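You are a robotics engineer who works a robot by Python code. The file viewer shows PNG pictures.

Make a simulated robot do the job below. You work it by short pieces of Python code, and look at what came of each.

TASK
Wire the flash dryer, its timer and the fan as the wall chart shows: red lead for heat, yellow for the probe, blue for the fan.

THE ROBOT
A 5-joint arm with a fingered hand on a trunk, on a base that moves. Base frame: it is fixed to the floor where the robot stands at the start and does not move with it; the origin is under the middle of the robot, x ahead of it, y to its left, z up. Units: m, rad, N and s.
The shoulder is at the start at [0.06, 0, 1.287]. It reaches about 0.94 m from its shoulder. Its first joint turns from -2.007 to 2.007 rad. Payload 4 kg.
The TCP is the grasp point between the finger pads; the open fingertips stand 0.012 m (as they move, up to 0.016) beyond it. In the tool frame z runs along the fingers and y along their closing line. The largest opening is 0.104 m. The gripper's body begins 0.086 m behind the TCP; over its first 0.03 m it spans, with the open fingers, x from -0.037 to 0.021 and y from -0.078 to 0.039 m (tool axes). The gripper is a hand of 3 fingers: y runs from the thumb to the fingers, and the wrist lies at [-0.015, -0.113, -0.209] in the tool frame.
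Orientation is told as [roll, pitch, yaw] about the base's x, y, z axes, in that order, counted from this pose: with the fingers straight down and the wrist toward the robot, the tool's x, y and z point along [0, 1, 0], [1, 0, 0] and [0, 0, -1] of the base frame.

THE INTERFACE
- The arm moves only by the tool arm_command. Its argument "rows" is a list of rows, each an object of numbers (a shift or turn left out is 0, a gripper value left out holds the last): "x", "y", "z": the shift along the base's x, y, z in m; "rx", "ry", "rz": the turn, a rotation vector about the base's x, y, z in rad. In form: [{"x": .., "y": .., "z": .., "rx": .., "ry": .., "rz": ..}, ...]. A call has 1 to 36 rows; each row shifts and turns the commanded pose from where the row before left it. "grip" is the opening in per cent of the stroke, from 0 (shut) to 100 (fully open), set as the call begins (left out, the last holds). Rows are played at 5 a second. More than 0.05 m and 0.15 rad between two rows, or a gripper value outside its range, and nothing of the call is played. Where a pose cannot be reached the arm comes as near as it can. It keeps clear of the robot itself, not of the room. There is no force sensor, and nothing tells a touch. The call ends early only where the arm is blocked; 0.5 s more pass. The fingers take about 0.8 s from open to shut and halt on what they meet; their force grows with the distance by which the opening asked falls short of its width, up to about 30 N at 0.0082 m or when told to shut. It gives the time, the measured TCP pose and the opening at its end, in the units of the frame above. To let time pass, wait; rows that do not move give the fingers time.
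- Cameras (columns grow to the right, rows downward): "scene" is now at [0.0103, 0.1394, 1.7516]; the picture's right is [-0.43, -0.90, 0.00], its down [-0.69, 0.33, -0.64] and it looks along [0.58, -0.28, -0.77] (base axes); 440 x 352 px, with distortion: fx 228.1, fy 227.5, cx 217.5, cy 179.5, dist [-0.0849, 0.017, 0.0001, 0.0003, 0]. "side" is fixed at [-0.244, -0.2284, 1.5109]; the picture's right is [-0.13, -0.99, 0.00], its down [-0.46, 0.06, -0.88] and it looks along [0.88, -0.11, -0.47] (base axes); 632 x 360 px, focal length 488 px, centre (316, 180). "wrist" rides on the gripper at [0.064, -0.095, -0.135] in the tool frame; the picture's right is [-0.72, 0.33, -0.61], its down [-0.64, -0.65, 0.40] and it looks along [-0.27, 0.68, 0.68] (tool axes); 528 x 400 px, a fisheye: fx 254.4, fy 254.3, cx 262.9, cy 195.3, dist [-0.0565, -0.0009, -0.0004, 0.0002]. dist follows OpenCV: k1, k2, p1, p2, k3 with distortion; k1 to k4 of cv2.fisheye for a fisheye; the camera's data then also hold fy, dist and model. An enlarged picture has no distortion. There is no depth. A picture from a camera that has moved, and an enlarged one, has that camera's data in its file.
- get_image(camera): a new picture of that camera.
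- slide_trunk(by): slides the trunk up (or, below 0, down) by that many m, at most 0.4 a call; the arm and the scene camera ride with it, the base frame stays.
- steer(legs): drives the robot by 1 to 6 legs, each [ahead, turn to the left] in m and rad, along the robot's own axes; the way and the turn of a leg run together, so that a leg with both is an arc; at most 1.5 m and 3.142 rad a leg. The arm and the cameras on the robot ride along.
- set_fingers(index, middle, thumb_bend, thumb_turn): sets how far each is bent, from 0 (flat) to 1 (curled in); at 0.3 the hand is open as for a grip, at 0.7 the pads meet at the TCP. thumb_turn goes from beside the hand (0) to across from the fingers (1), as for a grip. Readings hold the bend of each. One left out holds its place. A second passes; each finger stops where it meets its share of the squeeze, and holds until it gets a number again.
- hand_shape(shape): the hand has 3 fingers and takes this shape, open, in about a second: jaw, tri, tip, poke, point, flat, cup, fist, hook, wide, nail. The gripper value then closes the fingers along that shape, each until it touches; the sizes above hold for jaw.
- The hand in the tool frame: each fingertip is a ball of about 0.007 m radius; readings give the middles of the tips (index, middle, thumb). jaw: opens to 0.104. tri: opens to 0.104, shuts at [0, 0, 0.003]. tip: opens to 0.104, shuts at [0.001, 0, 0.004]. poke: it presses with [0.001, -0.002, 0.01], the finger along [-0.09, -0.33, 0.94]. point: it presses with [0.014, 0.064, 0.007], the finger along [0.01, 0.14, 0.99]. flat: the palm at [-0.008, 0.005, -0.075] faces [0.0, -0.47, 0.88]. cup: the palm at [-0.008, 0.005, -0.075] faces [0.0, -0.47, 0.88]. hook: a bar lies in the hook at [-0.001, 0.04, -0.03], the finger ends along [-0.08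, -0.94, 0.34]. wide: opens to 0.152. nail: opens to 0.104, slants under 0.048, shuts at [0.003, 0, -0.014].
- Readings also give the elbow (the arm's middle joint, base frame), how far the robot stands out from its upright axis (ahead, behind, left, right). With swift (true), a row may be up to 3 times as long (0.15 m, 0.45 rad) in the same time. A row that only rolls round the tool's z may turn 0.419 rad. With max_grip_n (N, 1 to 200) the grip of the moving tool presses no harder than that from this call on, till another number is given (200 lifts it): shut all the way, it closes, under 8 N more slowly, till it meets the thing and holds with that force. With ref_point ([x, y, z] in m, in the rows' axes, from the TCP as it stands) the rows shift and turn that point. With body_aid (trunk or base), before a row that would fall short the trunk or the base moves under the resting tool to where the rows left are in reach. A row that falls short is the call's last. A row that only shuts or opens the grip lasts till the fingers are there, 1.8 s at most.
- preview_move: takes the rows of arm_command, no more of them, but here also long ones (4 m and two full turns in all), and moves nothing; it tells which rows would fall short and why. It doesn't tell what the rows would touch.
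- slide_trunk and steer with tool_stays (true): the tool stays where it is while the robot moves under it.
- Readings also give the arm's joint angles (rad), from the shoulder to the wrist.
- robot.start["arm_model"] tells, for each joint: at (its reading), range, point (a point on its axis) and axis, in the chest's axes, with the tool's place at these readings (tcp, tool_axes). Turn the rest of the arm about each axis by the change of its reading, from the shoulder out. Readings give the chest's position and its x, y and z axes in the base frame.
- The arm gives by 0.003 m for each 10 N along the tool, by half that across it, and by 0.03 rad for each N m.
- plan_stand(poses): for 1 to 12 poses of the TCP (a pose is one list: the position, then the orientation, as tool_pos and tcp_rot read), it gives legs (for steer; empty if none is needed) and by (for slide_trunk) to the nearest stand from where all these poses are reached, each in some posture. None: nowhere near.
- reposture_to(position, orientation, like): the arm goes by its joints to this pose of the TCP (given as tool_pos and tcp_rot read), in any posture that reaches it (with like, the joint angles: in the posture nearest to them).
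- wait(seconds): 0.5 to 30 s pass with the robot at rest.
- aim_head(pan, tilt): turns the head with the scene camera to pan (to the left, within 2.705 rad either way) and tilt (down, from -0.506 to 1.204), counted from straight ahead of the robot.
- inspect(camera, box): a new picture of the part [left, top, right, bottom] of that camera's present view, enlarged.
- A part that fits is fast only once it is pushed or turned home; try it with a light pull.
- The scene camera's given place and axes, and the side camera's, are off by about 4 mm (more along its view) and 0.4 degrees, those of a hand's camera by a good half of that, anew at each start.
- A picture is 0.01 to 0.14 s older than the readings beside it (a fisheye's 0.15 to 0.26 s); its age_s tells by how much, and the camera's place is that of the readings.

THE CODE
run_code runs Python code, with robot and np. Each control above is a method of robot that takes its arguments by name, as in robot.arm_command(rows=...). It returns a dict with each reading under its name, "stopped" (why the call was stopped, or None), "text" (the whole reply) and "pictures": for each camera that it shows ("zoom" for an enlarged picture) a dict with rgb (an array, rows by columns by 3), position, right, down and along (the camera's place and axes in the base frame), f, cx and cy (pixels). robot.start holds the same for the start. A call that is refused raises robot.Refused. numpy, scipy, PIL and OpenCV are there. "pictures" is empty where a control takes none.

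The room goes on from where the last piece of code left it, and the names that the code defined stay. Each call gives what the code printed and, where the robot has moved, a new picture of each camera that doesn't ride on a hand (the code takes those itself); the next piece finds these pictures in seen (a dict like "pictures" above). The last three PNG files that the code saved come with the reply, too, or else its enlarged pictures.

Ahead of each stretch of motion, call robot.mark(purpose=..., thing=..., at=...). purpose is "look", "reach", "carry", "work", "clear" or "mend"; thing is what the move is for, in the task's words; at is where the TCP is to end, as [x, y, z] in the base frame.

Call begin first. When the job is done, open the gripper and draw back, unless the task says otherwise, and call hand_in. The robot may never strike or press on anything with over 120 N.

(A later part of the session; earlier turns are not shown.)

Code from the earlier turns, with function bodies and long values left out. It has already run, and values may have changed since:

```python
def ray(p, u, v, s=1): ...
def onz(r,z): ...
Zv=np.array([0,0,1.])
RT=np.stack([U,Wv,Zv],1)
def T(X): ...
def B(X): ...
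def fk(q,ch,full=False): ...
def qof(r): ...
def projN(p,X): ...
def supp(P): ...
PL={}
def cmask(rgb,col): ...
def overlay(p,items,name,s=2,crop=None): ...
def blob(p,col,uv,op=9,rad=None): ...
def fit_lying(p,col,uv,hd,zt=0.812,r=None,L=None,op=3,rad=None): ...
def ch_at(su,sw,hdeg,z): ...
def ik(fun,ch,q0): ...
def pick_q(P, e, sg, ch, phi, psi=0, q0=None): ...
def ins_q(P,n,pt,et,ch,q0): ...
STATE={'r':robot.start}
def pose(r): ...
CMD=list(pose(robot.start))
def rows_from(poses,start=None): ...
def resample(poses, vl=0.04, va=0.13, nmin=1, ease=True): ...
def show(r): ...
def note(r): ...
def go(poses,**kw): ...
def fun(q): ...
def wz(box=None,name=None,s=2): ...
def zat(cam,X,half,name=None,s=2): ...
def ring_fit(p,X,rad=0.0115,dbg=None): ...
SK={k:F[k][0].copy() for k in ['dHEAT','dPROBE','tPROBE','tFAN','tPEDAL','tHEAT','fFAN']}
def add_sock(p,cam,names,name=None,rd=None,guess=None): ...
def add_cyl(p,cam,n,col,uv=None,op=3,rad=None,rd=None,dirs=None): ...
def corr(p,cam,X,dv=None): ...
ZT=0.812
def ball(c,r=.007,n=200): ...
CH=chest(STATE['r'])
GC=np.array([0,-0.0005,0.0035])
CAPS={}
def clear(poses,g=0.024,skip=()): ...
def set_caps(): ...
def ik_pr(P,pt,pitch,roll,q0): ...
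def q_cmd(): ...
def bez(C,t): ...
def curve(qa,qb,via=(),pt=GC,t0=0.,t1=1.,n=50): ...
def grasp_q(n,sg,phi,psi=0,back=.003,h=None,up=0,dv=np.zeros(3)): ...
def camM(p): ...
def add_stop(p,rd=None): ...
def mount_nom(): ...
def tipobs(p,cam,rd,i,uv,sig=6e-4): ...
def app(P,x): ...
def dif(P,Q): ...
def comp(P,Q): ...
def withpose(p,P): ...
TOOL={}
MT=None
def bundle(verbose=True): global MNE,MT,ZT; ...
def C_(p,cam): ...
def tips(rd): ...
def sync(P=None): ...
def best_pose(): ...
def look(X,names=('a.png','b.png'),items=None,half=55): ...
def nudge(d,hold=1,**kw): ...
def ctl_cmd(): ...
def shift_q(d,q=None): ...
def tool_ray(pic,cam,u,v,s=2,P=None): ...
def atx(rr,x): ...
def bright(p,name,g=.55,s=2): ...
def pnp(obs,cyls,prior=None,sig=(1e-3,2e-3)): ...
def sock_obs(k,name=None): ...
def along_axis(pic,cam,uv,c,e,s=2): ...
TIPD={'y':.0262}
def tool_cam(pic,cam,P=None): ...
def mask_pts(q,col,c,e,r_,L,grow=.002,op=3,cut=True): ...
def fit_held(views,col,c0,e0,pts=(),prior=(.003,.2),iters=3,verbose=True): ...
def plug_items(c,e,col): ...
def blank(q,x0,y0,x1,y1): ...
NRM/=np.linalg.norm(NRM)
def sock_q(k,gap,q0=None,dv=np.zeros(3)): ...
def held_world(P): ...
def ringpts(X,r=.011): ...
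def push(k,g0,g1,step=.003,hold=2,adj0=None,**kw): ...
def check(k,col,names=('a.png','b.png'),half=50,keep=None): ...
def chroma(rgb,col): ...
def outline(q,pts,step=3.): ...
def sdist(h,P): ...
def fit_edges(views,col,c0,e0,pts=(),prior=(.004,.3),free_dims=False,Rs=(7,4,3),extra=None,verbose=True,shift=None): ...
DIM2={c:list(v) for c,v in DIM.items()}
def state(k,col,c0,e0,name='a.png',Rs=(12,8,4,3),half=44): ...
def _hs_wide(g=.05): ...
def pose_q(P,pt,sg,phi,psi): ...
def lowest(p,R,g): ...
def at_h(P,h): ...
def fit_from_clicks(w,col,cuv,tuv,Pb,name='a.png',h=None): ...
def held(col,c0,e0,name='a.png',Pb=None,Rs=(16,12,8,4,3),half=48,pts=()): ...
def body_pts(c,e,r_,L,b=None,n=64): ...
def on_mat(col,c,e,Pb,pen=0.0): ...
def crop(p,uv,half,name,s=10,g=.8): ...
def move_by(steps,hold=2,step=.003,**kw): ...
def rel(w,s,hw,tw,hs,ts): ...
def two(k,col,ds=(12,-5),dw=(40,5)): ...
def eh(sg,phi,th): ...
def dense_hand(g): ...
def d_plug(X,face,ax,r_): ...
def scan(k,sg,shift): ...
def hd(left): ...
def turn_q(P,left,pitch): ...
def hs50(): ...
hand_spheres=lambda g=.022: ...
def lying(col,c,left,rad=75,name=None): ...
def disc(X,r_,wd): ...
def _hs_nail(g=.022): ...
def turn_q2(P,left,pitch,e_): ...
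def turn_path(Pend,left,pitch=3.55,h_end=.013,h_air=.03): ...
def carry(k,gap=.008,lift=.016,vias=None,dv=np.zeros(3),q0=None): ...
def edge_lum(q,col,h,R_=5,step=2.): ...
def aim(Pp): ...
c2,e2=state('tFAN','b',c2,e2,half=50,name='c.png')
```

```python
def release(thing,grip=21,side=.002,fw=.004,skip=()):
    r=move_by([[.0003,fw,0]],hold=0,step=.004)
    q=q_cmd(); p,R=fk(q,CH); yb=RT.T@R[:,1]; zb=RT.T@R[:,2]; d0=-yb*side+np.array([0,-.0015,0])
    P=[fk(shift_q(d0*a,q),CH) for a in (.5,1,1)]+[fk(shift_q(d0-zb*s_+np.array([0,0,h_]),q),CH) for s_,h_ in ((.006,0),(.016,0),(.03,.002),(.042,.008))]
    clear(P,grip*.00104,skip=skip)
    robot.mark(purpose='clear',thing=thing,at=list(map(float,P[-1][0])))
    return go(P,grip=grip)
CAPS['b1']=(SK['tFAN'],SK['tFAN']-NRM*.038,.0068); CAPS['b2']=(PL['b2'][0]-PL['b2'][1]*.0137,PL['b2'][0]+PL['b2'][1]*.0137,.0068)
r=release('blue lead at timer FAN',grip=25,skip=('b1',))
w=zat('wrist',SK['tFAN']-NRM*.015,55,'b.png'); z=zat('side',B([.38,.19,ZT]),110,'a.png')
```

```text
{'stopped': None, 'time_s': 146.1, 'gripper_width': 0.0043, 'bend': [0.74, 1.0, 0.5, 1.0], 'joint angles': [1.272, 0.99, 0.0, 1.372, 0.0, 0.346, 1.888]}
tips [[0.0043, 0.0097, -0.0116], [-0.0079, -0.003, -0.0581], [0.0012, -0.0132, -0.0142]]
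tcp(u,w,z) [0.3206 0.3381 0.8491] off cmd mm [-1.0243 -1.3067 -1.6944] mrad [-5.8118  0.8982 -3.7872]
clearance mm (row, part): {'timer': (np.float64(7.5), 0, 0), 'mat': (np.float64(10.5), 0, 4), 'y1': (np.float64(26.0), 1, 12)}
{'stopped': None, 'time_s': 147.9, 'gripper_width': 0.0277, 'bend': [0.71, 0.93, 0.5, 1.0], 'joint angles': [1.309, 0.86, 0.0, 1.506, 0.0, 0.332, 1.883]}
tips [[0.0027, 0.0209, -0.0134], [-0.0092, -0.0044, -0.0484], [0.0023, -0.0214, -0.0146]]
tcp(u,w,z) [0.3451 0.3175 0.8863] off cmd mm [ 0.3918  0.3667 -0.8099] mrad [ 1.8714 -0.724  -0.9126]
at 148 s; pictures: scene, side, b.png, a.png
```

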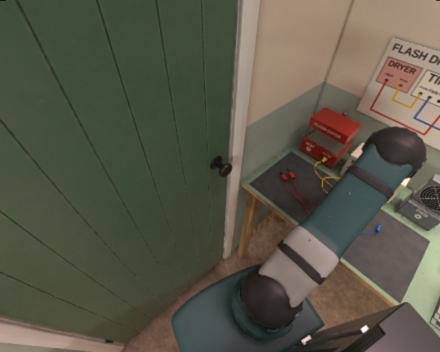

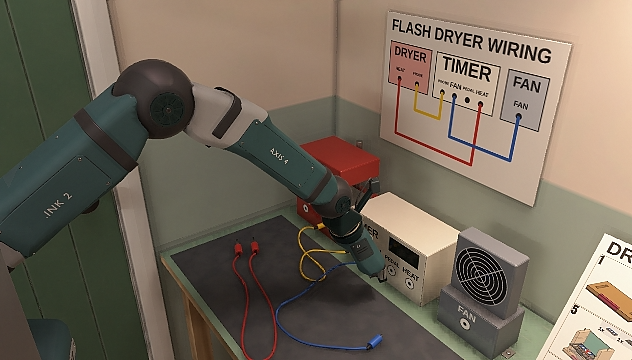

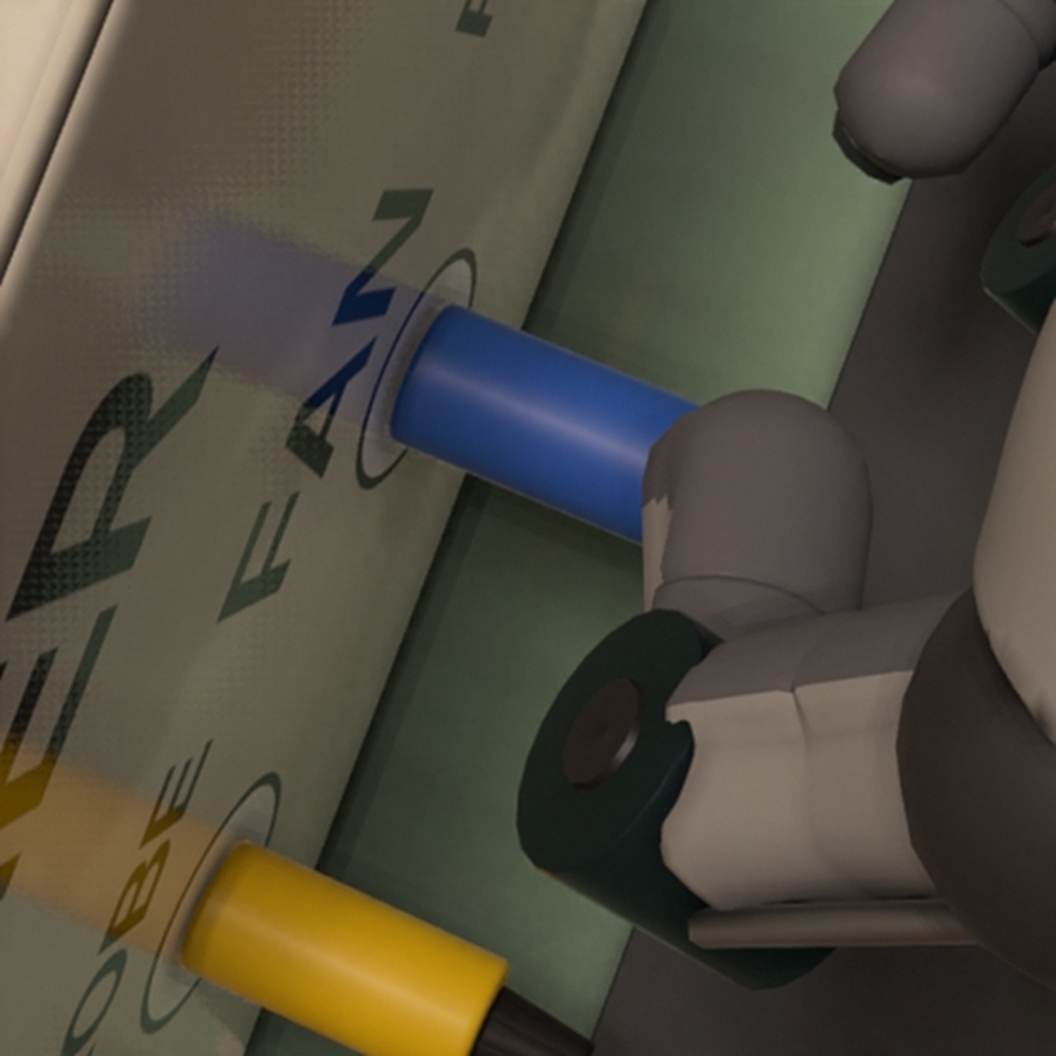

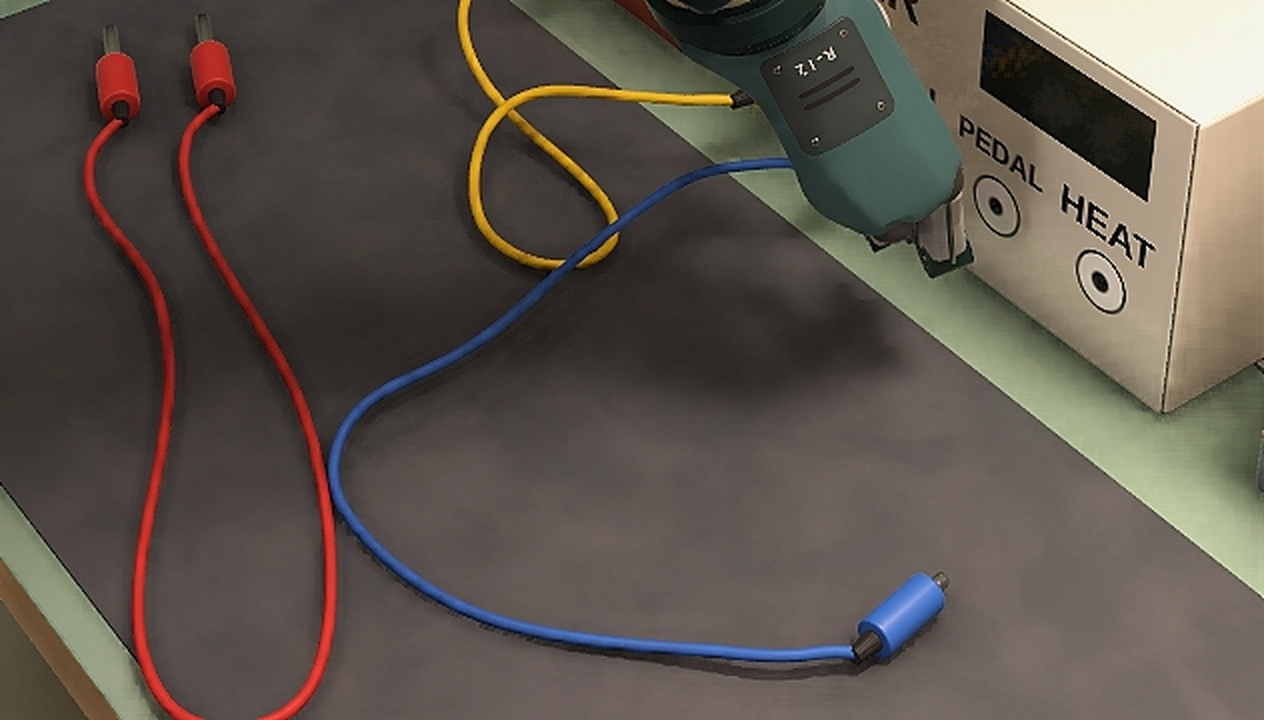

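```python
Zc=C_(z,'side')
print('blue',[T(onz(ray(Zc,*p,2),ZT+.002))[:2].round(3).tolist() for p in [(400,385),(345,430),(335,490),(380,555),(470,612),(600,642),(780,657),(855,655)]])
PL['b2']=lying('b',PL['b2'][0],10,rad=58)
c,e,_,_=PL['b2']; lf=np.cross(Zv,e)
qg,Pg=grasp_q('b2',1,34,back=.002,h=.0080,dv=-lf*.0008)
qa=shift_q([0,0,.018],qg); q=q_cmd(); p,R=fk(q,CH); Pa=p+R@GC
D=curve(q,qa,via=[Pa+RT@np.array([.03,-.03,.015]),Pg+Zv*.07]); P1=resample(D); print(len(P1)); clear(D,.026); clear([fk(qg,CH)],.026)
robot.mark(purpose='reach',thing='blue lead, plug for the fan',at=list(map(float,fk(qg,CH)[0])))
r=go(P1+[P1[-1]])
def fit_on_mat(col,c,e,name='a.png',half=60,Rs=(20,14,8,4,3)):
    r=STATE['r']; Pb=TOOL.get(r['time_s']) or best_pose(); TOOL[r['time_s']]=Pb
    w=zat('wrist',c+e*(TIPD[col]-.0138)/2,half); add_stop(w); q=tool_cam(w,'wrist')
    c2,e2=fit_edges([q],col,Pb[1].T@(c-Pb[0]),Pb[1].T@e,Rs=Rs,extra=lambda c,e:np.r_[(Pb[1]@e)[2]/.005]); ca=c2; c2=on_mat(col,c2,e2,Pb)
    overlay(q,[body_pts(ca,e2,*DIM2[col]),ca+e2*TIPD[col]],name)
    cw,ew=Pb[0]+Pb[1]@c2,Pb[1]@e2; et=RT.T@ew; g=Pb[0]+Pb[1]@GC; d=cw-g
    print(T(cw),'left of w',np.degrees(np.arctan2(-et[0],et[1])).round(1),'centre ahead of pinch mm',round(d@ew*1e3,1),'left of pinch',round(d@np.cross(Zv,ew)*1e3,1),'pinch height',round((g[2]-ZT)*1e3,1),'ray shift',round(np.linalg.norm(ca-c2)*1e3,1))
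    return cw,ew,c2,e2
cw,ew,c2,e2=fit_on_mat('b',*PL['b2'][:2])
```

```text
blue [[0.299, 0.141], [0.308, 0.113], [0.331, 0.095], [0.365, 0.091], [0.403, 0.101], [0.438, 0.128], [0.476, 0.17], [0.489, 0.19]]
[0.4887 0.2101 0.8295] left of w 10.4 left of radial 23.0 res 0.55
b2 q [ 1.56  0.88  1.98 -0.56  0.84] err 0.0 theta 27.1
9
clearance mm (row, part): {'timer': (np.float64(29.9), 0, 0), 'mat': (np.float64(19.4), 49, 12), 'b2': (np.float64(10.8), 49, 1)}
clearance mm (row, part): {'mat': (np.float64(1.4), 0, 12), 'b2': (np.float64(1.2), 0, 10)}
{'stopped': None, 'time_s': 150.2, 'gripper_width': 0.028, 'bend': [0.71, 0.93, 0.5, 1.0], 'joint angles': [1.562, 0.826, 0.0, 1.998, 0.0, -0.529, 0.846]}
tips [[0.0027, 0.0209, -0.0134], [-0.0092, -0.0044, -0.0484], [0.0023, -0.0214, -0.0146]]
tcp(u,w,z) [0.4856 0.2138 0.836 ] off cmd mm [-0.9939 -0.2365  0.9199] mrad [-0.5684  3.3465 -1.561 ]
c [-0.0058 -0.0023 -0.0005] e [0.735  0.4618 0.4966] phi 34.0 theta 27.5 tip [0.0108 0.0082 0.0108] sd [0.18 0.31 0.41] [0.3 0.2] n [139] med [np.float64(0.09)] shift [-0.  0.] 
[0.4878 0.21   0.8295] left of w 10.0 centre ahead of pinch mm 2.0 left of pinch 0.3 pinch height 26.5 ray shift 3.8
at 150 s; pictures: scene, side, a.png
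```

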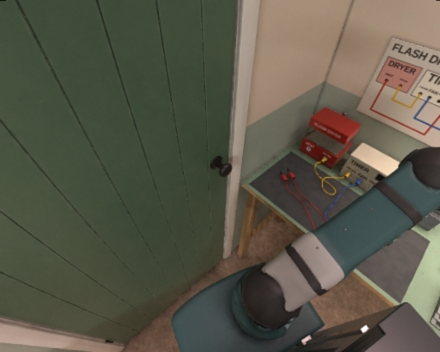

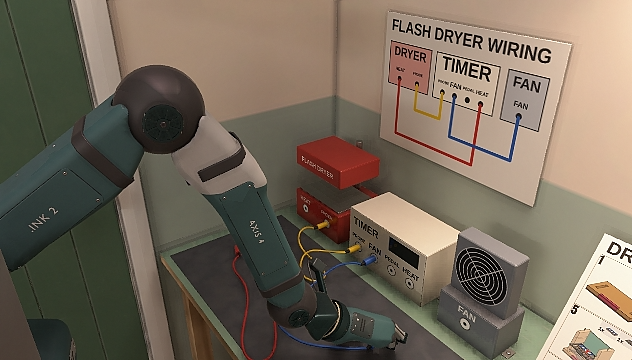

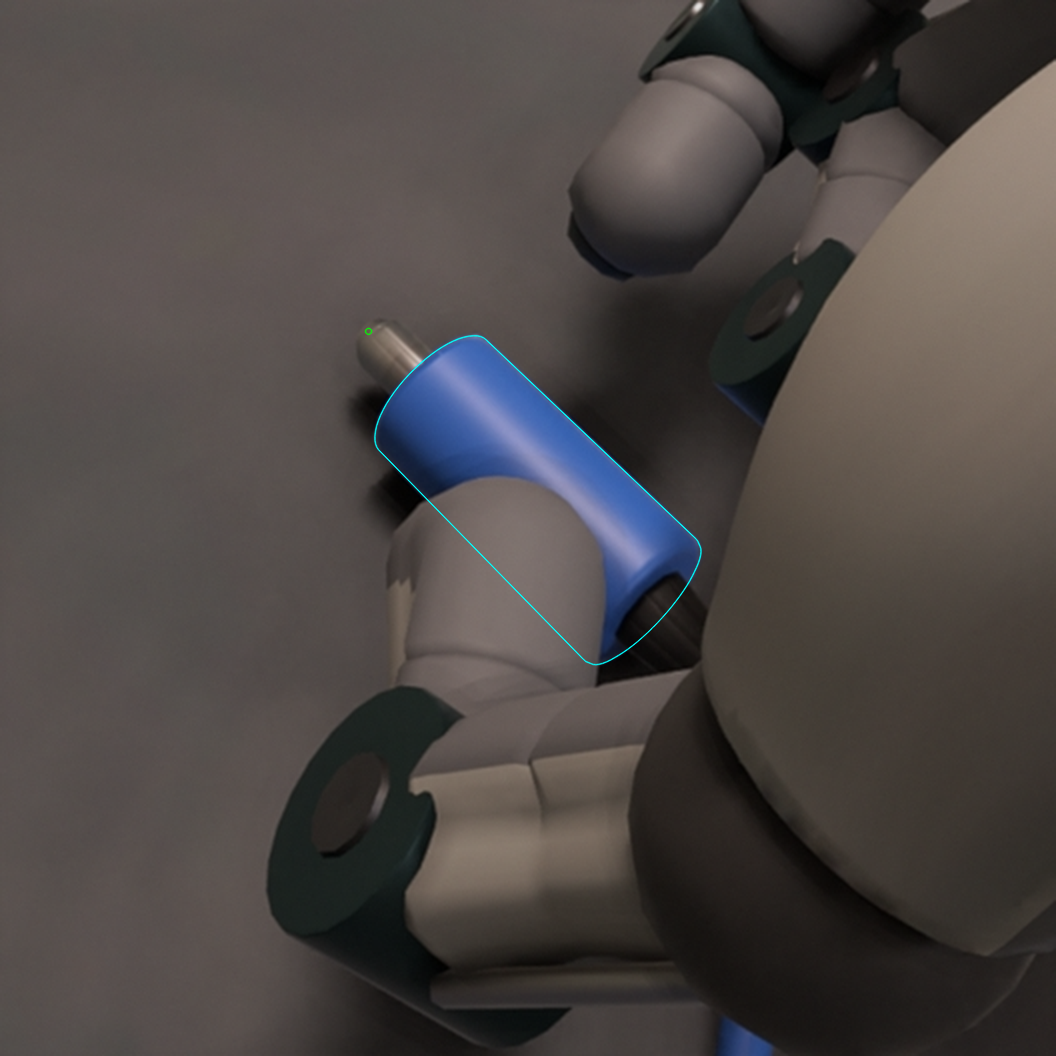

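```python
q=q_cmd(); P=[fk(shift_q([0,0,-h_],q),CH) for h_ in (.007,.014,.0175,.0183)]
r=go(P); print([round((t[2]-ZT)*1e3,1) for t in tips(r)])
r=go([P[-1]]*4,grip=0,max_grip_n=5)
Pb=best_pose(); TOOL[r['time_s']]=Pb; print([round((t[2]-ZT)*1e3,1) for t in tips(r)])
best=None
for dth in (0,10,20):
    cw2,ew2,c2,e2=fit_on_mat('b',cw+RT@np.array([-.003,-.002,0]),hd(10+dth),Rs=(24,18,12,8,4,3),half=55)
```

```text
{'stopped': None, 'time_s': 151.3, 'gripper_width': 0.028, 'bend': [0.71, 0.93, 0.5, 1.0], 'joint angles': [1.564, 0.876, 0.0, 1.979, 0.0, -0.56, 0.846]}
tips [[0.0027, 0.0209, -0.0134], [-0.0092, -0.0044, -0.0484], [0.0023, -0.0214, -0.0146]]
tcp(u,w,z) [0.4864 0.2129 0.816 ] off cmd mm [-0.2618 -1.1977 -0.7801] mrad [-0.5651  3.347  -3.5615]
[np.float64(5.8), np.float64(28.2), np.float64(6.7)]
{'stopped': None, 'time_s': 153.1, 'gripper_width': 0.0098, 'bend': [0.74, 0.98, 0.5, 1.0], 'joint angles': [1.564, 0.876, 0.0, 1.979, 0.0, -0.56, 0.846]}
tips [[0.0033, 0.0109, -0.0145], [-0.0087, -0.0031, -0.0552], [0.0033, -0.0142, -0.0159]]
tcp(u,w,z) [0.4866 0.2129 0.8163] off cmd mm [-0.0383 -1.2043 -0.4801] mrad [-0.5651  3.347  -3.5615]
[np.float64(7.9), np.float64(34.9), np.float64(9.1)]
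c [ 0.0057 -0.003  -0.0142] e [0.8222 0.1277 0.5546] phi 34.0 theta 7.3 tip [ 0.0244 -0.0001 -0.0016] sd [0.1  0.2  0.26] [0.3 0.3] n [205] med [np.float64(0.16)] shift [ 0. -0.] 
[0.4877 0.2094 0.8295] left of w 30.1 centre ahead of pinch mm 3.6 left of pinch 0.8 pinch height 7.7 ray shift 2.8
c [ 0.0058 -0.0032 -0.0145] e [0.8222 0.1278 0.5546] phi 34.0 theta 7.3 tip [ 0.0244 -0.0003 -0.0019] sd [0.09 0.19 0.24] [0.3 0.2] n [209] med [np.float64(0.15)] shift [ 0. -0.] 
[0.4877 0.2093 0.8295] left of w 30.1 centre ahead of pinch mm 3.5 left of pinch 0.8 pinch height 7.7 ray shift 3.1
c [ 0.0057 -0.0031 -0.0144] e [0.8224 0.1274 0.5544] phi 34.0 theta 7.3 tip [ 0.0244 -0.0002 -0.0018] sd [0.1  0.21 0.27] [0.3 0.2] n [212] med [np.float64(0.15)] shift [ 0. -0.] 
[0.4877 0.2094 0.8295] left of w 30.1 centre ahead of pinch mm 3.6 left of pinch 0.8 pinch height 7.7 ray shift 3.0
at 153 s; pictures: scene, side, a.png
```

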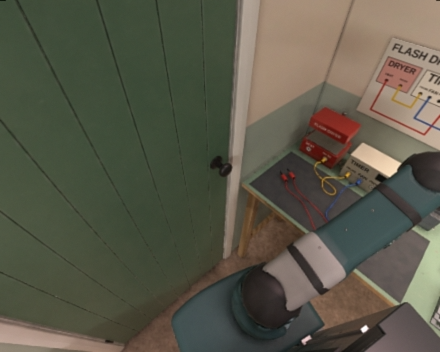

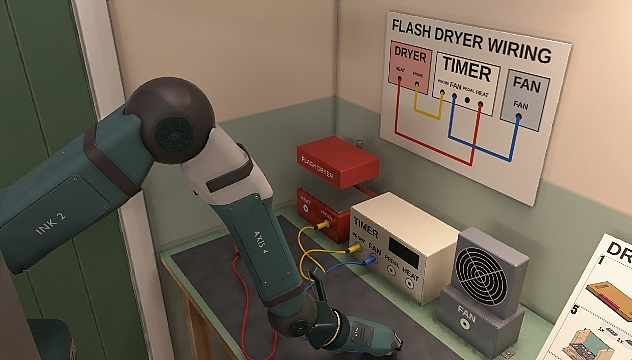

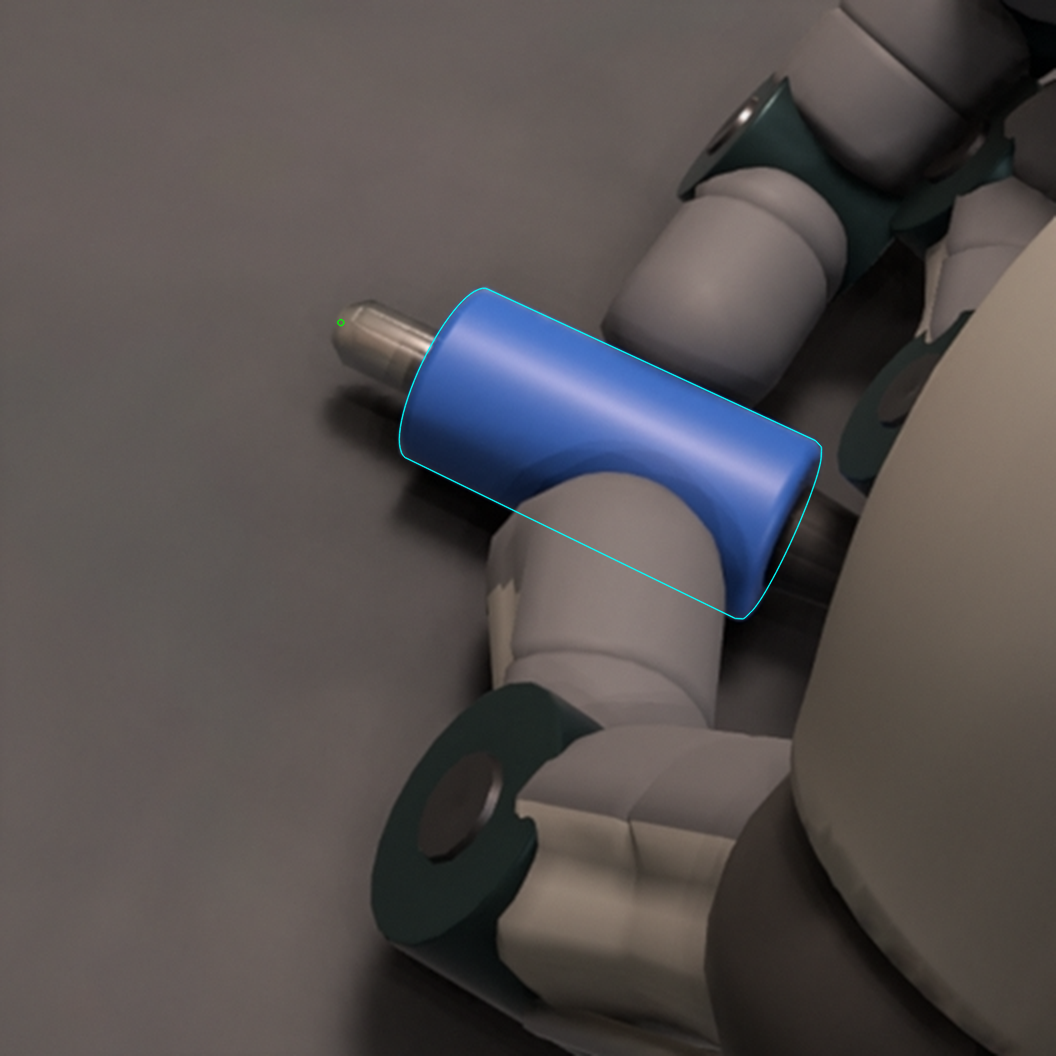

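```python
r=go([fk(q_cmd(),CH)]*4,grip=0,max_grip_n=30)
cw2,ew2,cH,eH=fit_on_mat('b',cw2,ew2,Rs=(14,8,4,3),half=48)
Pb=TOOL[r['time_s']]; w=zat('wrist',cw2+ew2*.004,44); q=tool_cam(w,'wrist'); cf,ef=fit_edges([q],'b',cH,eH,Rs=(6,4,3)); print('free slope',np.degrees(np.arcsin((Pb[1]@ef)[2])),'height',(Pb[0]+Pb[1]@cf)[2]-ZT)
tipH=cH+eH*TIPD['b']; print(cH,eH,np.mean(np.array(r['fingertips'])[[0,2]],0))
P3=carry('fFAN',q0=np.array([1.55,1.05,1.2,.3,1.5])); clear(P3[2:],.012,skip=('b2',)); clear([fk(sock_q('fFAN',-.009,np.array([1.55,1.05,1.2,.3,1.5])),CH)],.012,skip=('b2',))
```

```text
{'stopped': None, 'time_s': 154.0, 'gripper_width': 0.0074, 'bend': [0.75, 1.0, 0.5, 1.0], 'joint angles': [1.564, 0.876, 0.0, 1.977, 0.0, -0.559, 0.845]}
tips [[0.0041, 0.0097, -0.0127], [-0.0087, -0.0025, -0.0583], [0.0022, -0.013, -0.0159]]
tcp(u,w,z) [0.487  0.2134 0.8163] off cmd mm [ 0.3812 -0.6351 -0.4801] mrad [-0.5651  3.347  -3.5615]
c [ 0.0055 -0.0035 -0.0141] e [ 0.8309 -0.0239  0.556 ] phi 33.8 theta -1.4 tip [ 0.0243 -0.004  -0.0015] sd [0.09 0.16 0.2 ] [0.2 0.2] n [236] med [np.float64(0.18)] shift [-0. -0.] 
[0.4875 0.2094 0.8295] left of w 38.8 centre ahead of pinch mm 3.6 left of pinch 0.9 pinch height 7.8 ray shift 2.6
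c [ 0.0057 -0.0037 -0.0144] e [ 0.8387 -0.0339  0.5436] phi 33.0 theta -1.9 tip [ 0.0247 -0.0045 -0.0021] sd [0.1  0.18 0.22] [0.3 0.3] n [260] med [np.float64(0.14)] shift [-0.  0.] 
free slope 1.116464195794769 height 0.009294931095120806
[ 0.0046 -0.002  -0.0121] [ 0.8309 -0.0239  0.556 ] [ 0.0032 -0.0016 -0.0143]
13 [1.63 1.03 1.29 0.34 1.58]
clearance mm (row, part): {'fanb': (np.float64(25.4), 10, 1), 'mat': (np.float64(17.2), 10, 7)}
clearance mm (row, part): {'fanb': (np.float64(8.4), 0, 1), 'fan': (np.float64(28.4), 0, 1), 'mat': (np.float64(17.0), 0, 7)}
at 154 s; pictures: scene, side, a.png
```

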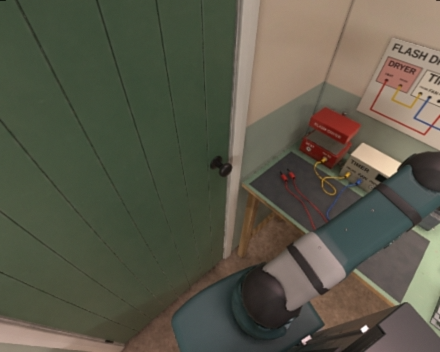

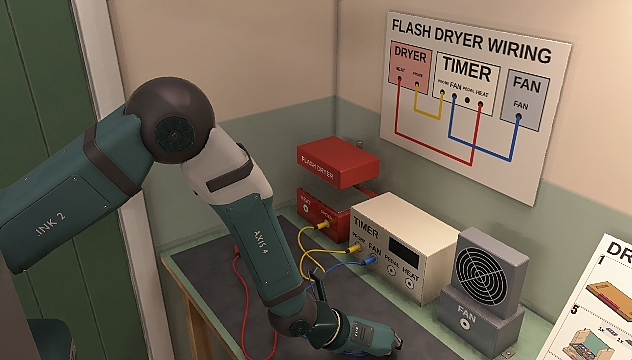

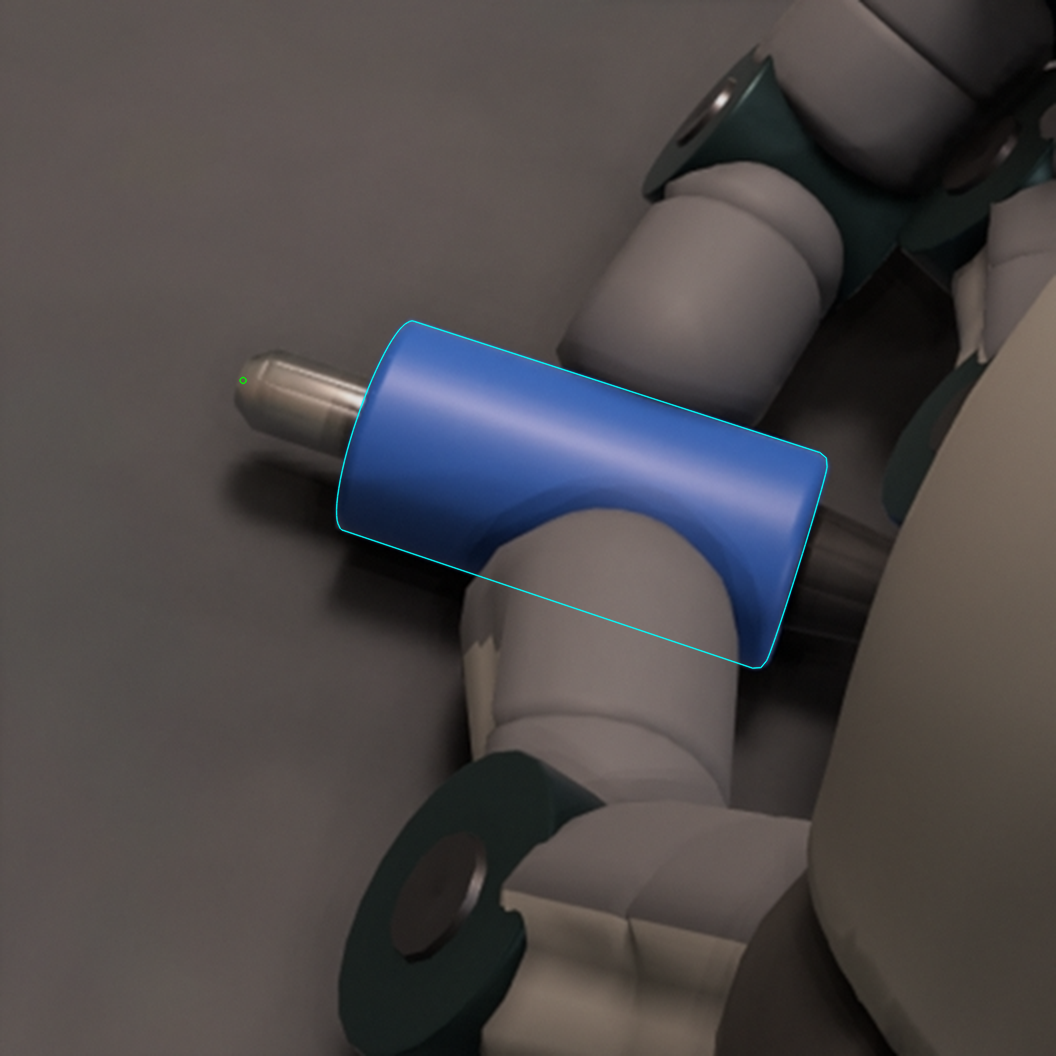

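```python
P3=carry('fFAN',gap=.007,q0=np.array([1.55,1.05,1.2,.3,1.5]))
robot.mark(purpose='carry',thing='blue lead to the fan',at=list(map(float,P3[-1][0])))
r=go(P3+[P3[-1]]*3)
w,s=two('fFAN','b',ds=(15,-8))
Pb=TOOL[r['time_s']]
def measure(k,col,c0,e0,bias):
    Pb=TOOL[STATE['r']['time_s']]
    w=zat('wrist',Pb[0]+Pb[1]@(c0+e0*(TIPD[col]-.012)/2),44 if col!='r' else 54); q=tool_cam(w,'wrist')
    c,e=fit_edges([q],col,c0,e0,Rs=(10,6,4,3)); overlay(q,[body_pts(c,e,*DIM2[col]),c+e*TIPD[col]],'c.png')
    pw,_,uv=sock_obs(k); Pp=pnp([(pw,SK[k],uv)],[],Pb); v=c-MT[0]; v/=np.linalg.norm(v)
    print('pnp off cmd',(RT.T@(Pp[0]-CMD[0])*1e3).round(2))
    print('fit: dir',(RT.T@(Pp[1]@e-NRM)).round(3),'tip-sock',(RT.T@(Pp[0]+Pp[1]@(c+v*bias+e*TIPD[col])-SK[k])*1e3).round(1))
    print('kept: dir',(RT.T@(Pp[1]@e0-NRM)).round(3),'tip-sock',(RT.T@(Pp[0]+Pp[1]@(c0+e0*TIPD[col])-SK[k])*1e3).round(1))
    return c+v*bias,e,Pp
c3,e3,Pp=measure('fFAN','b',cH,eH,.0026)
```

```text
13 [1.63 1.03 1.29 0.35 1.58]
{'stopped': None, 'time_s': 157.3, 'gripper_width': 0.0065, 'bend': [0.75, 1.0, 0.5, 1.0], 'joint angles': [1.63, 1.028, 0.0, 1.292, 0.0, 0.346, 1.585]}
tips [[0.0041, 0.0097, -0.0127], [-0.0087, -0.0025, -0.0583], [0.0022, -0.013, -0.0159]]
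tcp(u,w,z) [0.5677 0.3239 0.8491] off cmd mm [-1.5444 -0.2396  0.3069] mrad [-0.2839  1.2912  2.142 ]
tip - socket mm [-0.4324 -7.7645  0.0991] dir [-0.0079  1.      0.0002]
hole side [374.4116 162.3253] wrist [147.5816 176.456 ]
a.png origin 314 125 scale 12
b.png origin 107 101 scale 6
c [ 0.0058 -0.0033 -0.0135] e [0.8489 0.0177 0.5282] phi 31.9 theta 1.0 tip [ 0.0251 -0.0029 -0.0015] sd [0.09 0.16 0.2 ] [0.3 0.2] n [283] med [np.float64(0.15)] shift [-0.  0.] 
fFAN r 10.84 res 0.068 shift [ 0.2 -0.   2. ]
pnp off cmd [-0.68 -1.31 -0.08]
fit: dir [ 0.051 -0.001  0.006] tip-sock [ 0.5 -7.7 -0.3]
kept: dir [-0.002 -0.     0.   ] tip-sock [-0.7 -8.3 -0.1]
at 157 s; pictures: scene, side, a.png, b.png, c.png
```

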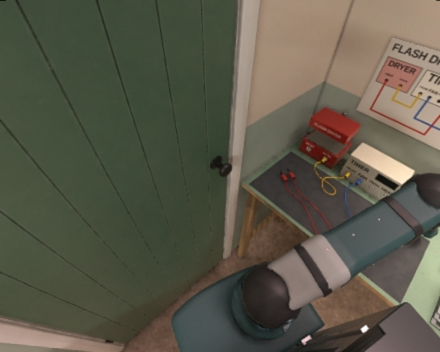

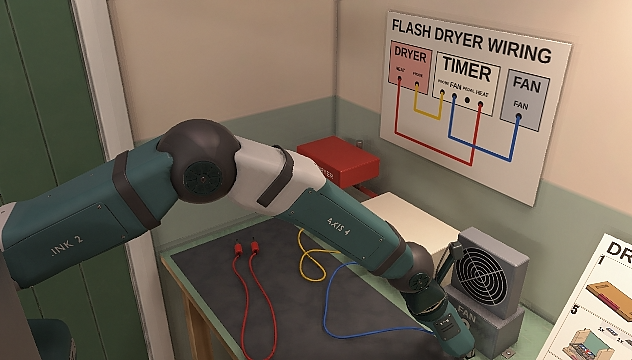

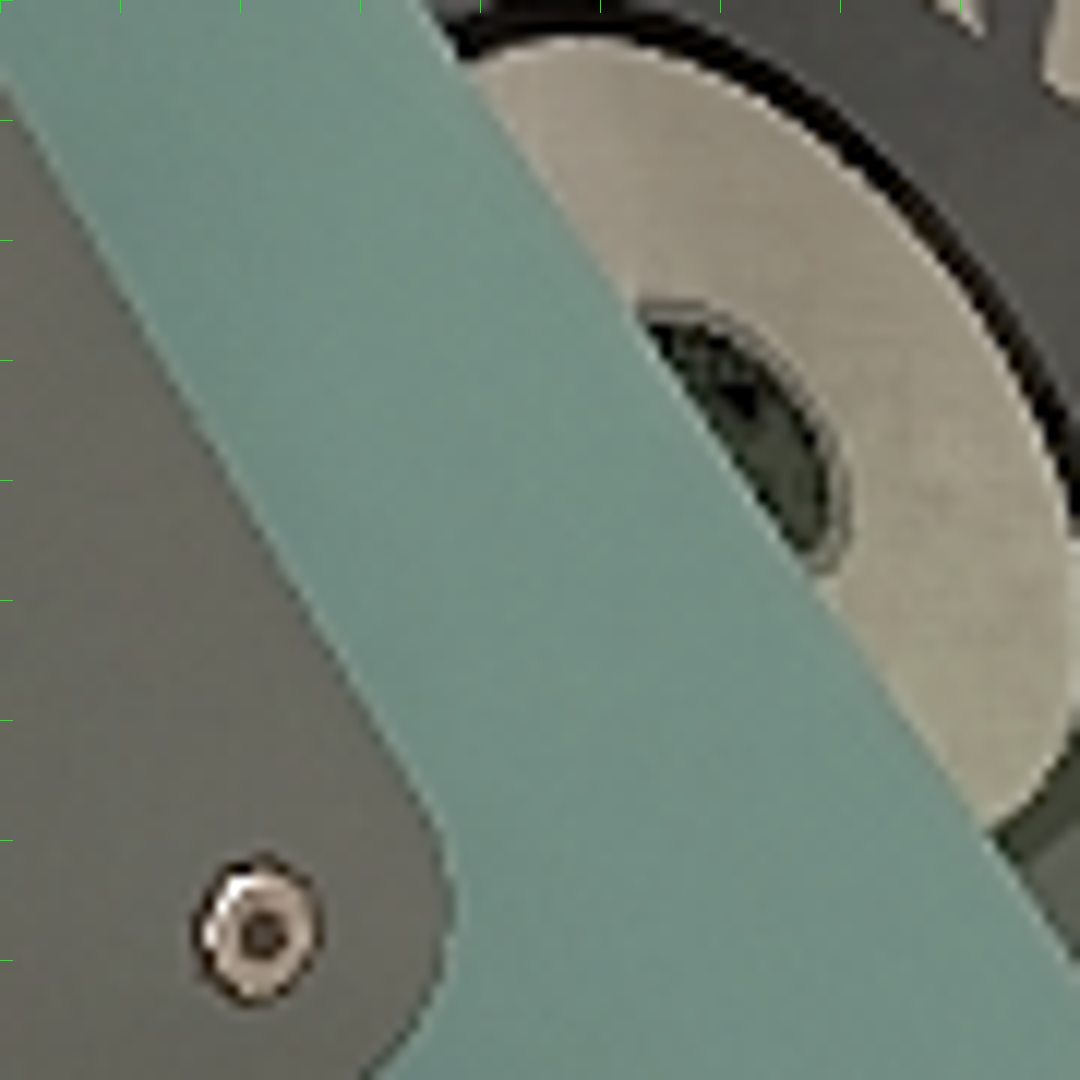

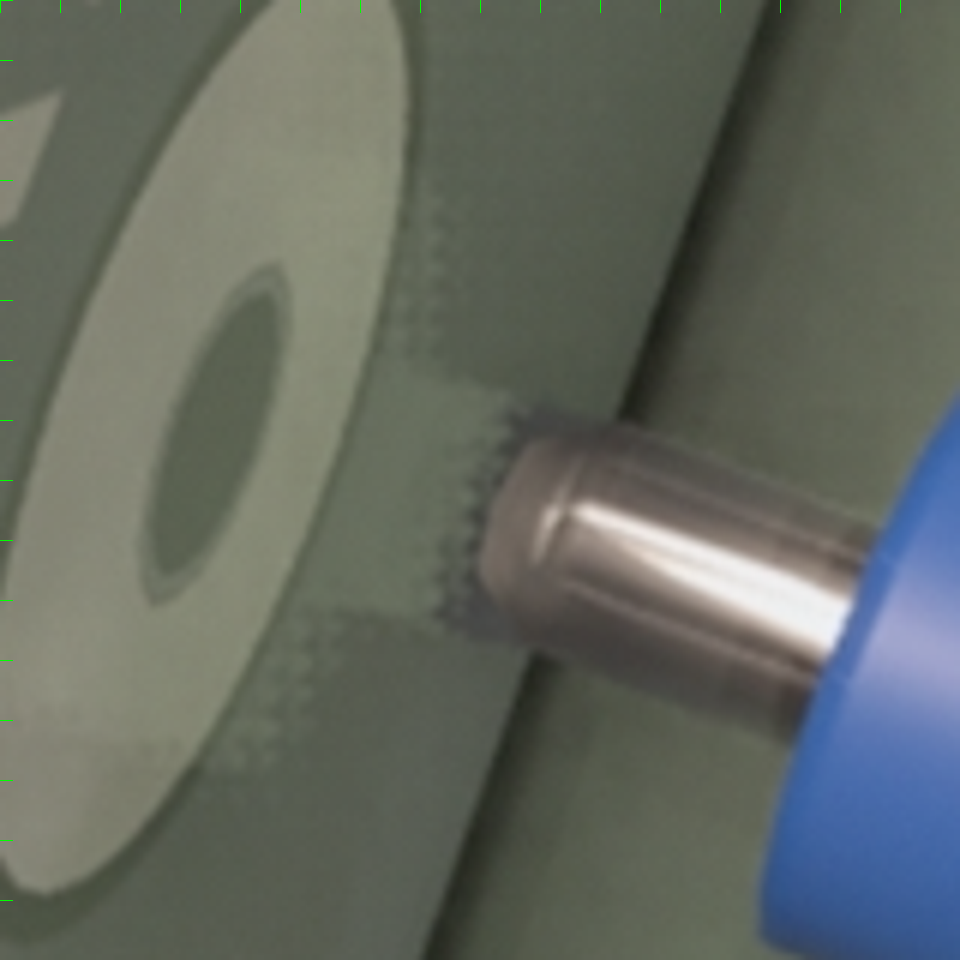

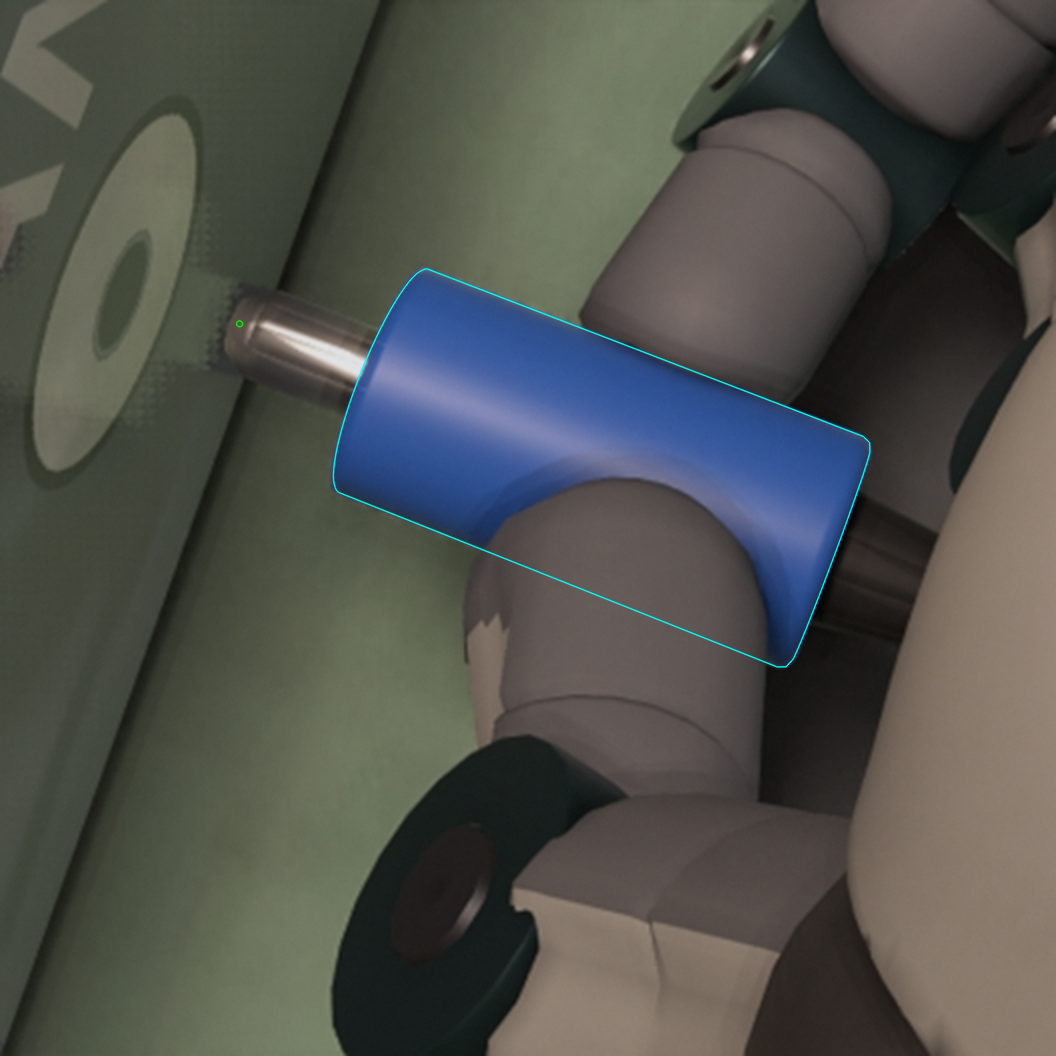

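```python
cH,eH=c3,e3; tipH=cH+eH*TIPD['b']; ADJ=aim(Pp); ADJ[1]=0; print(ADJ*1e3)
q=q_cmd(); P=[]
for g in (.005,.003,.0015,0,-.0015,-.003):
    q=sock_q('fFAN',g,q,ADJ); P.append(fk(q,CH))
robot.mark(purpose='work',thing='blue lead into the fan FAN socket',at=list(map(float,fk(sock_q('fFAN',-.009,q,ADJ),CH)[0])))
r=go(P+[P[-1]]*2)
w,s=two('fFAN','b',ds=(15,-8),dw=(15,5))
c3,e3,Pp=measure('fFAN','b',cH,eH,.0026)
```

```text
[0.7089 0.     0.0786]
{'stopped': None, 'time_s': 159.0, 'gripper_width': 0.0065, 'bend': [0.75, 1.0, 0.5, 1.0], 'joint angles': [1.628, 1.056, 0.0, 1.237, 0.0, 0.368, 1.527]}
tips [[0.0041, 0.0097, -0.0127], [-0.0087, -0.0025, -0.0583], [0.0022, -0.013, -0.0159]]
tcp(u,w,z) [0.5693 0.3314 0.848 ] off cmd mm [-0.7245 -1.8028 -1.0999] mrad [ 1.5006 -1.9894  1.0456]
tip - socket mm [ 0.3641  1.7814 -0.6693] dir [-0.0067  1.      0.0015]
hole side [350.6116 174.3253] wrist [197.8844 205.9795]
a.png origin 290 137 scale 12
b.png origin 132 130 scale 6
c [ 0.0059 -0.0033 -0.0135] e [0.846  0.0075 0.5331] phi 32.2 theta 0.4 tip [ 0.0252 -0.0031 -0.0014] sd [0.08 0.15 0.19] [0.3 0.2] n [288] med [np.float64(0.17)] shift [-0.  0.] 
fFAN r 10.81 res 0.058 shift [-0.1  0.   1.6]
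pnp off cmd [-0.35 -1.57 -0.87]
fit: dir [-0.013 -0.     0.002] tip-sock [ 0.1  1.5 -0.7]
kept: dir [-0.001 -0.     0.001] tip-sock [ 0.3  1.4 -0.8]
at 159 s; pictures: scene, side, a.png, b.png, c.png
```

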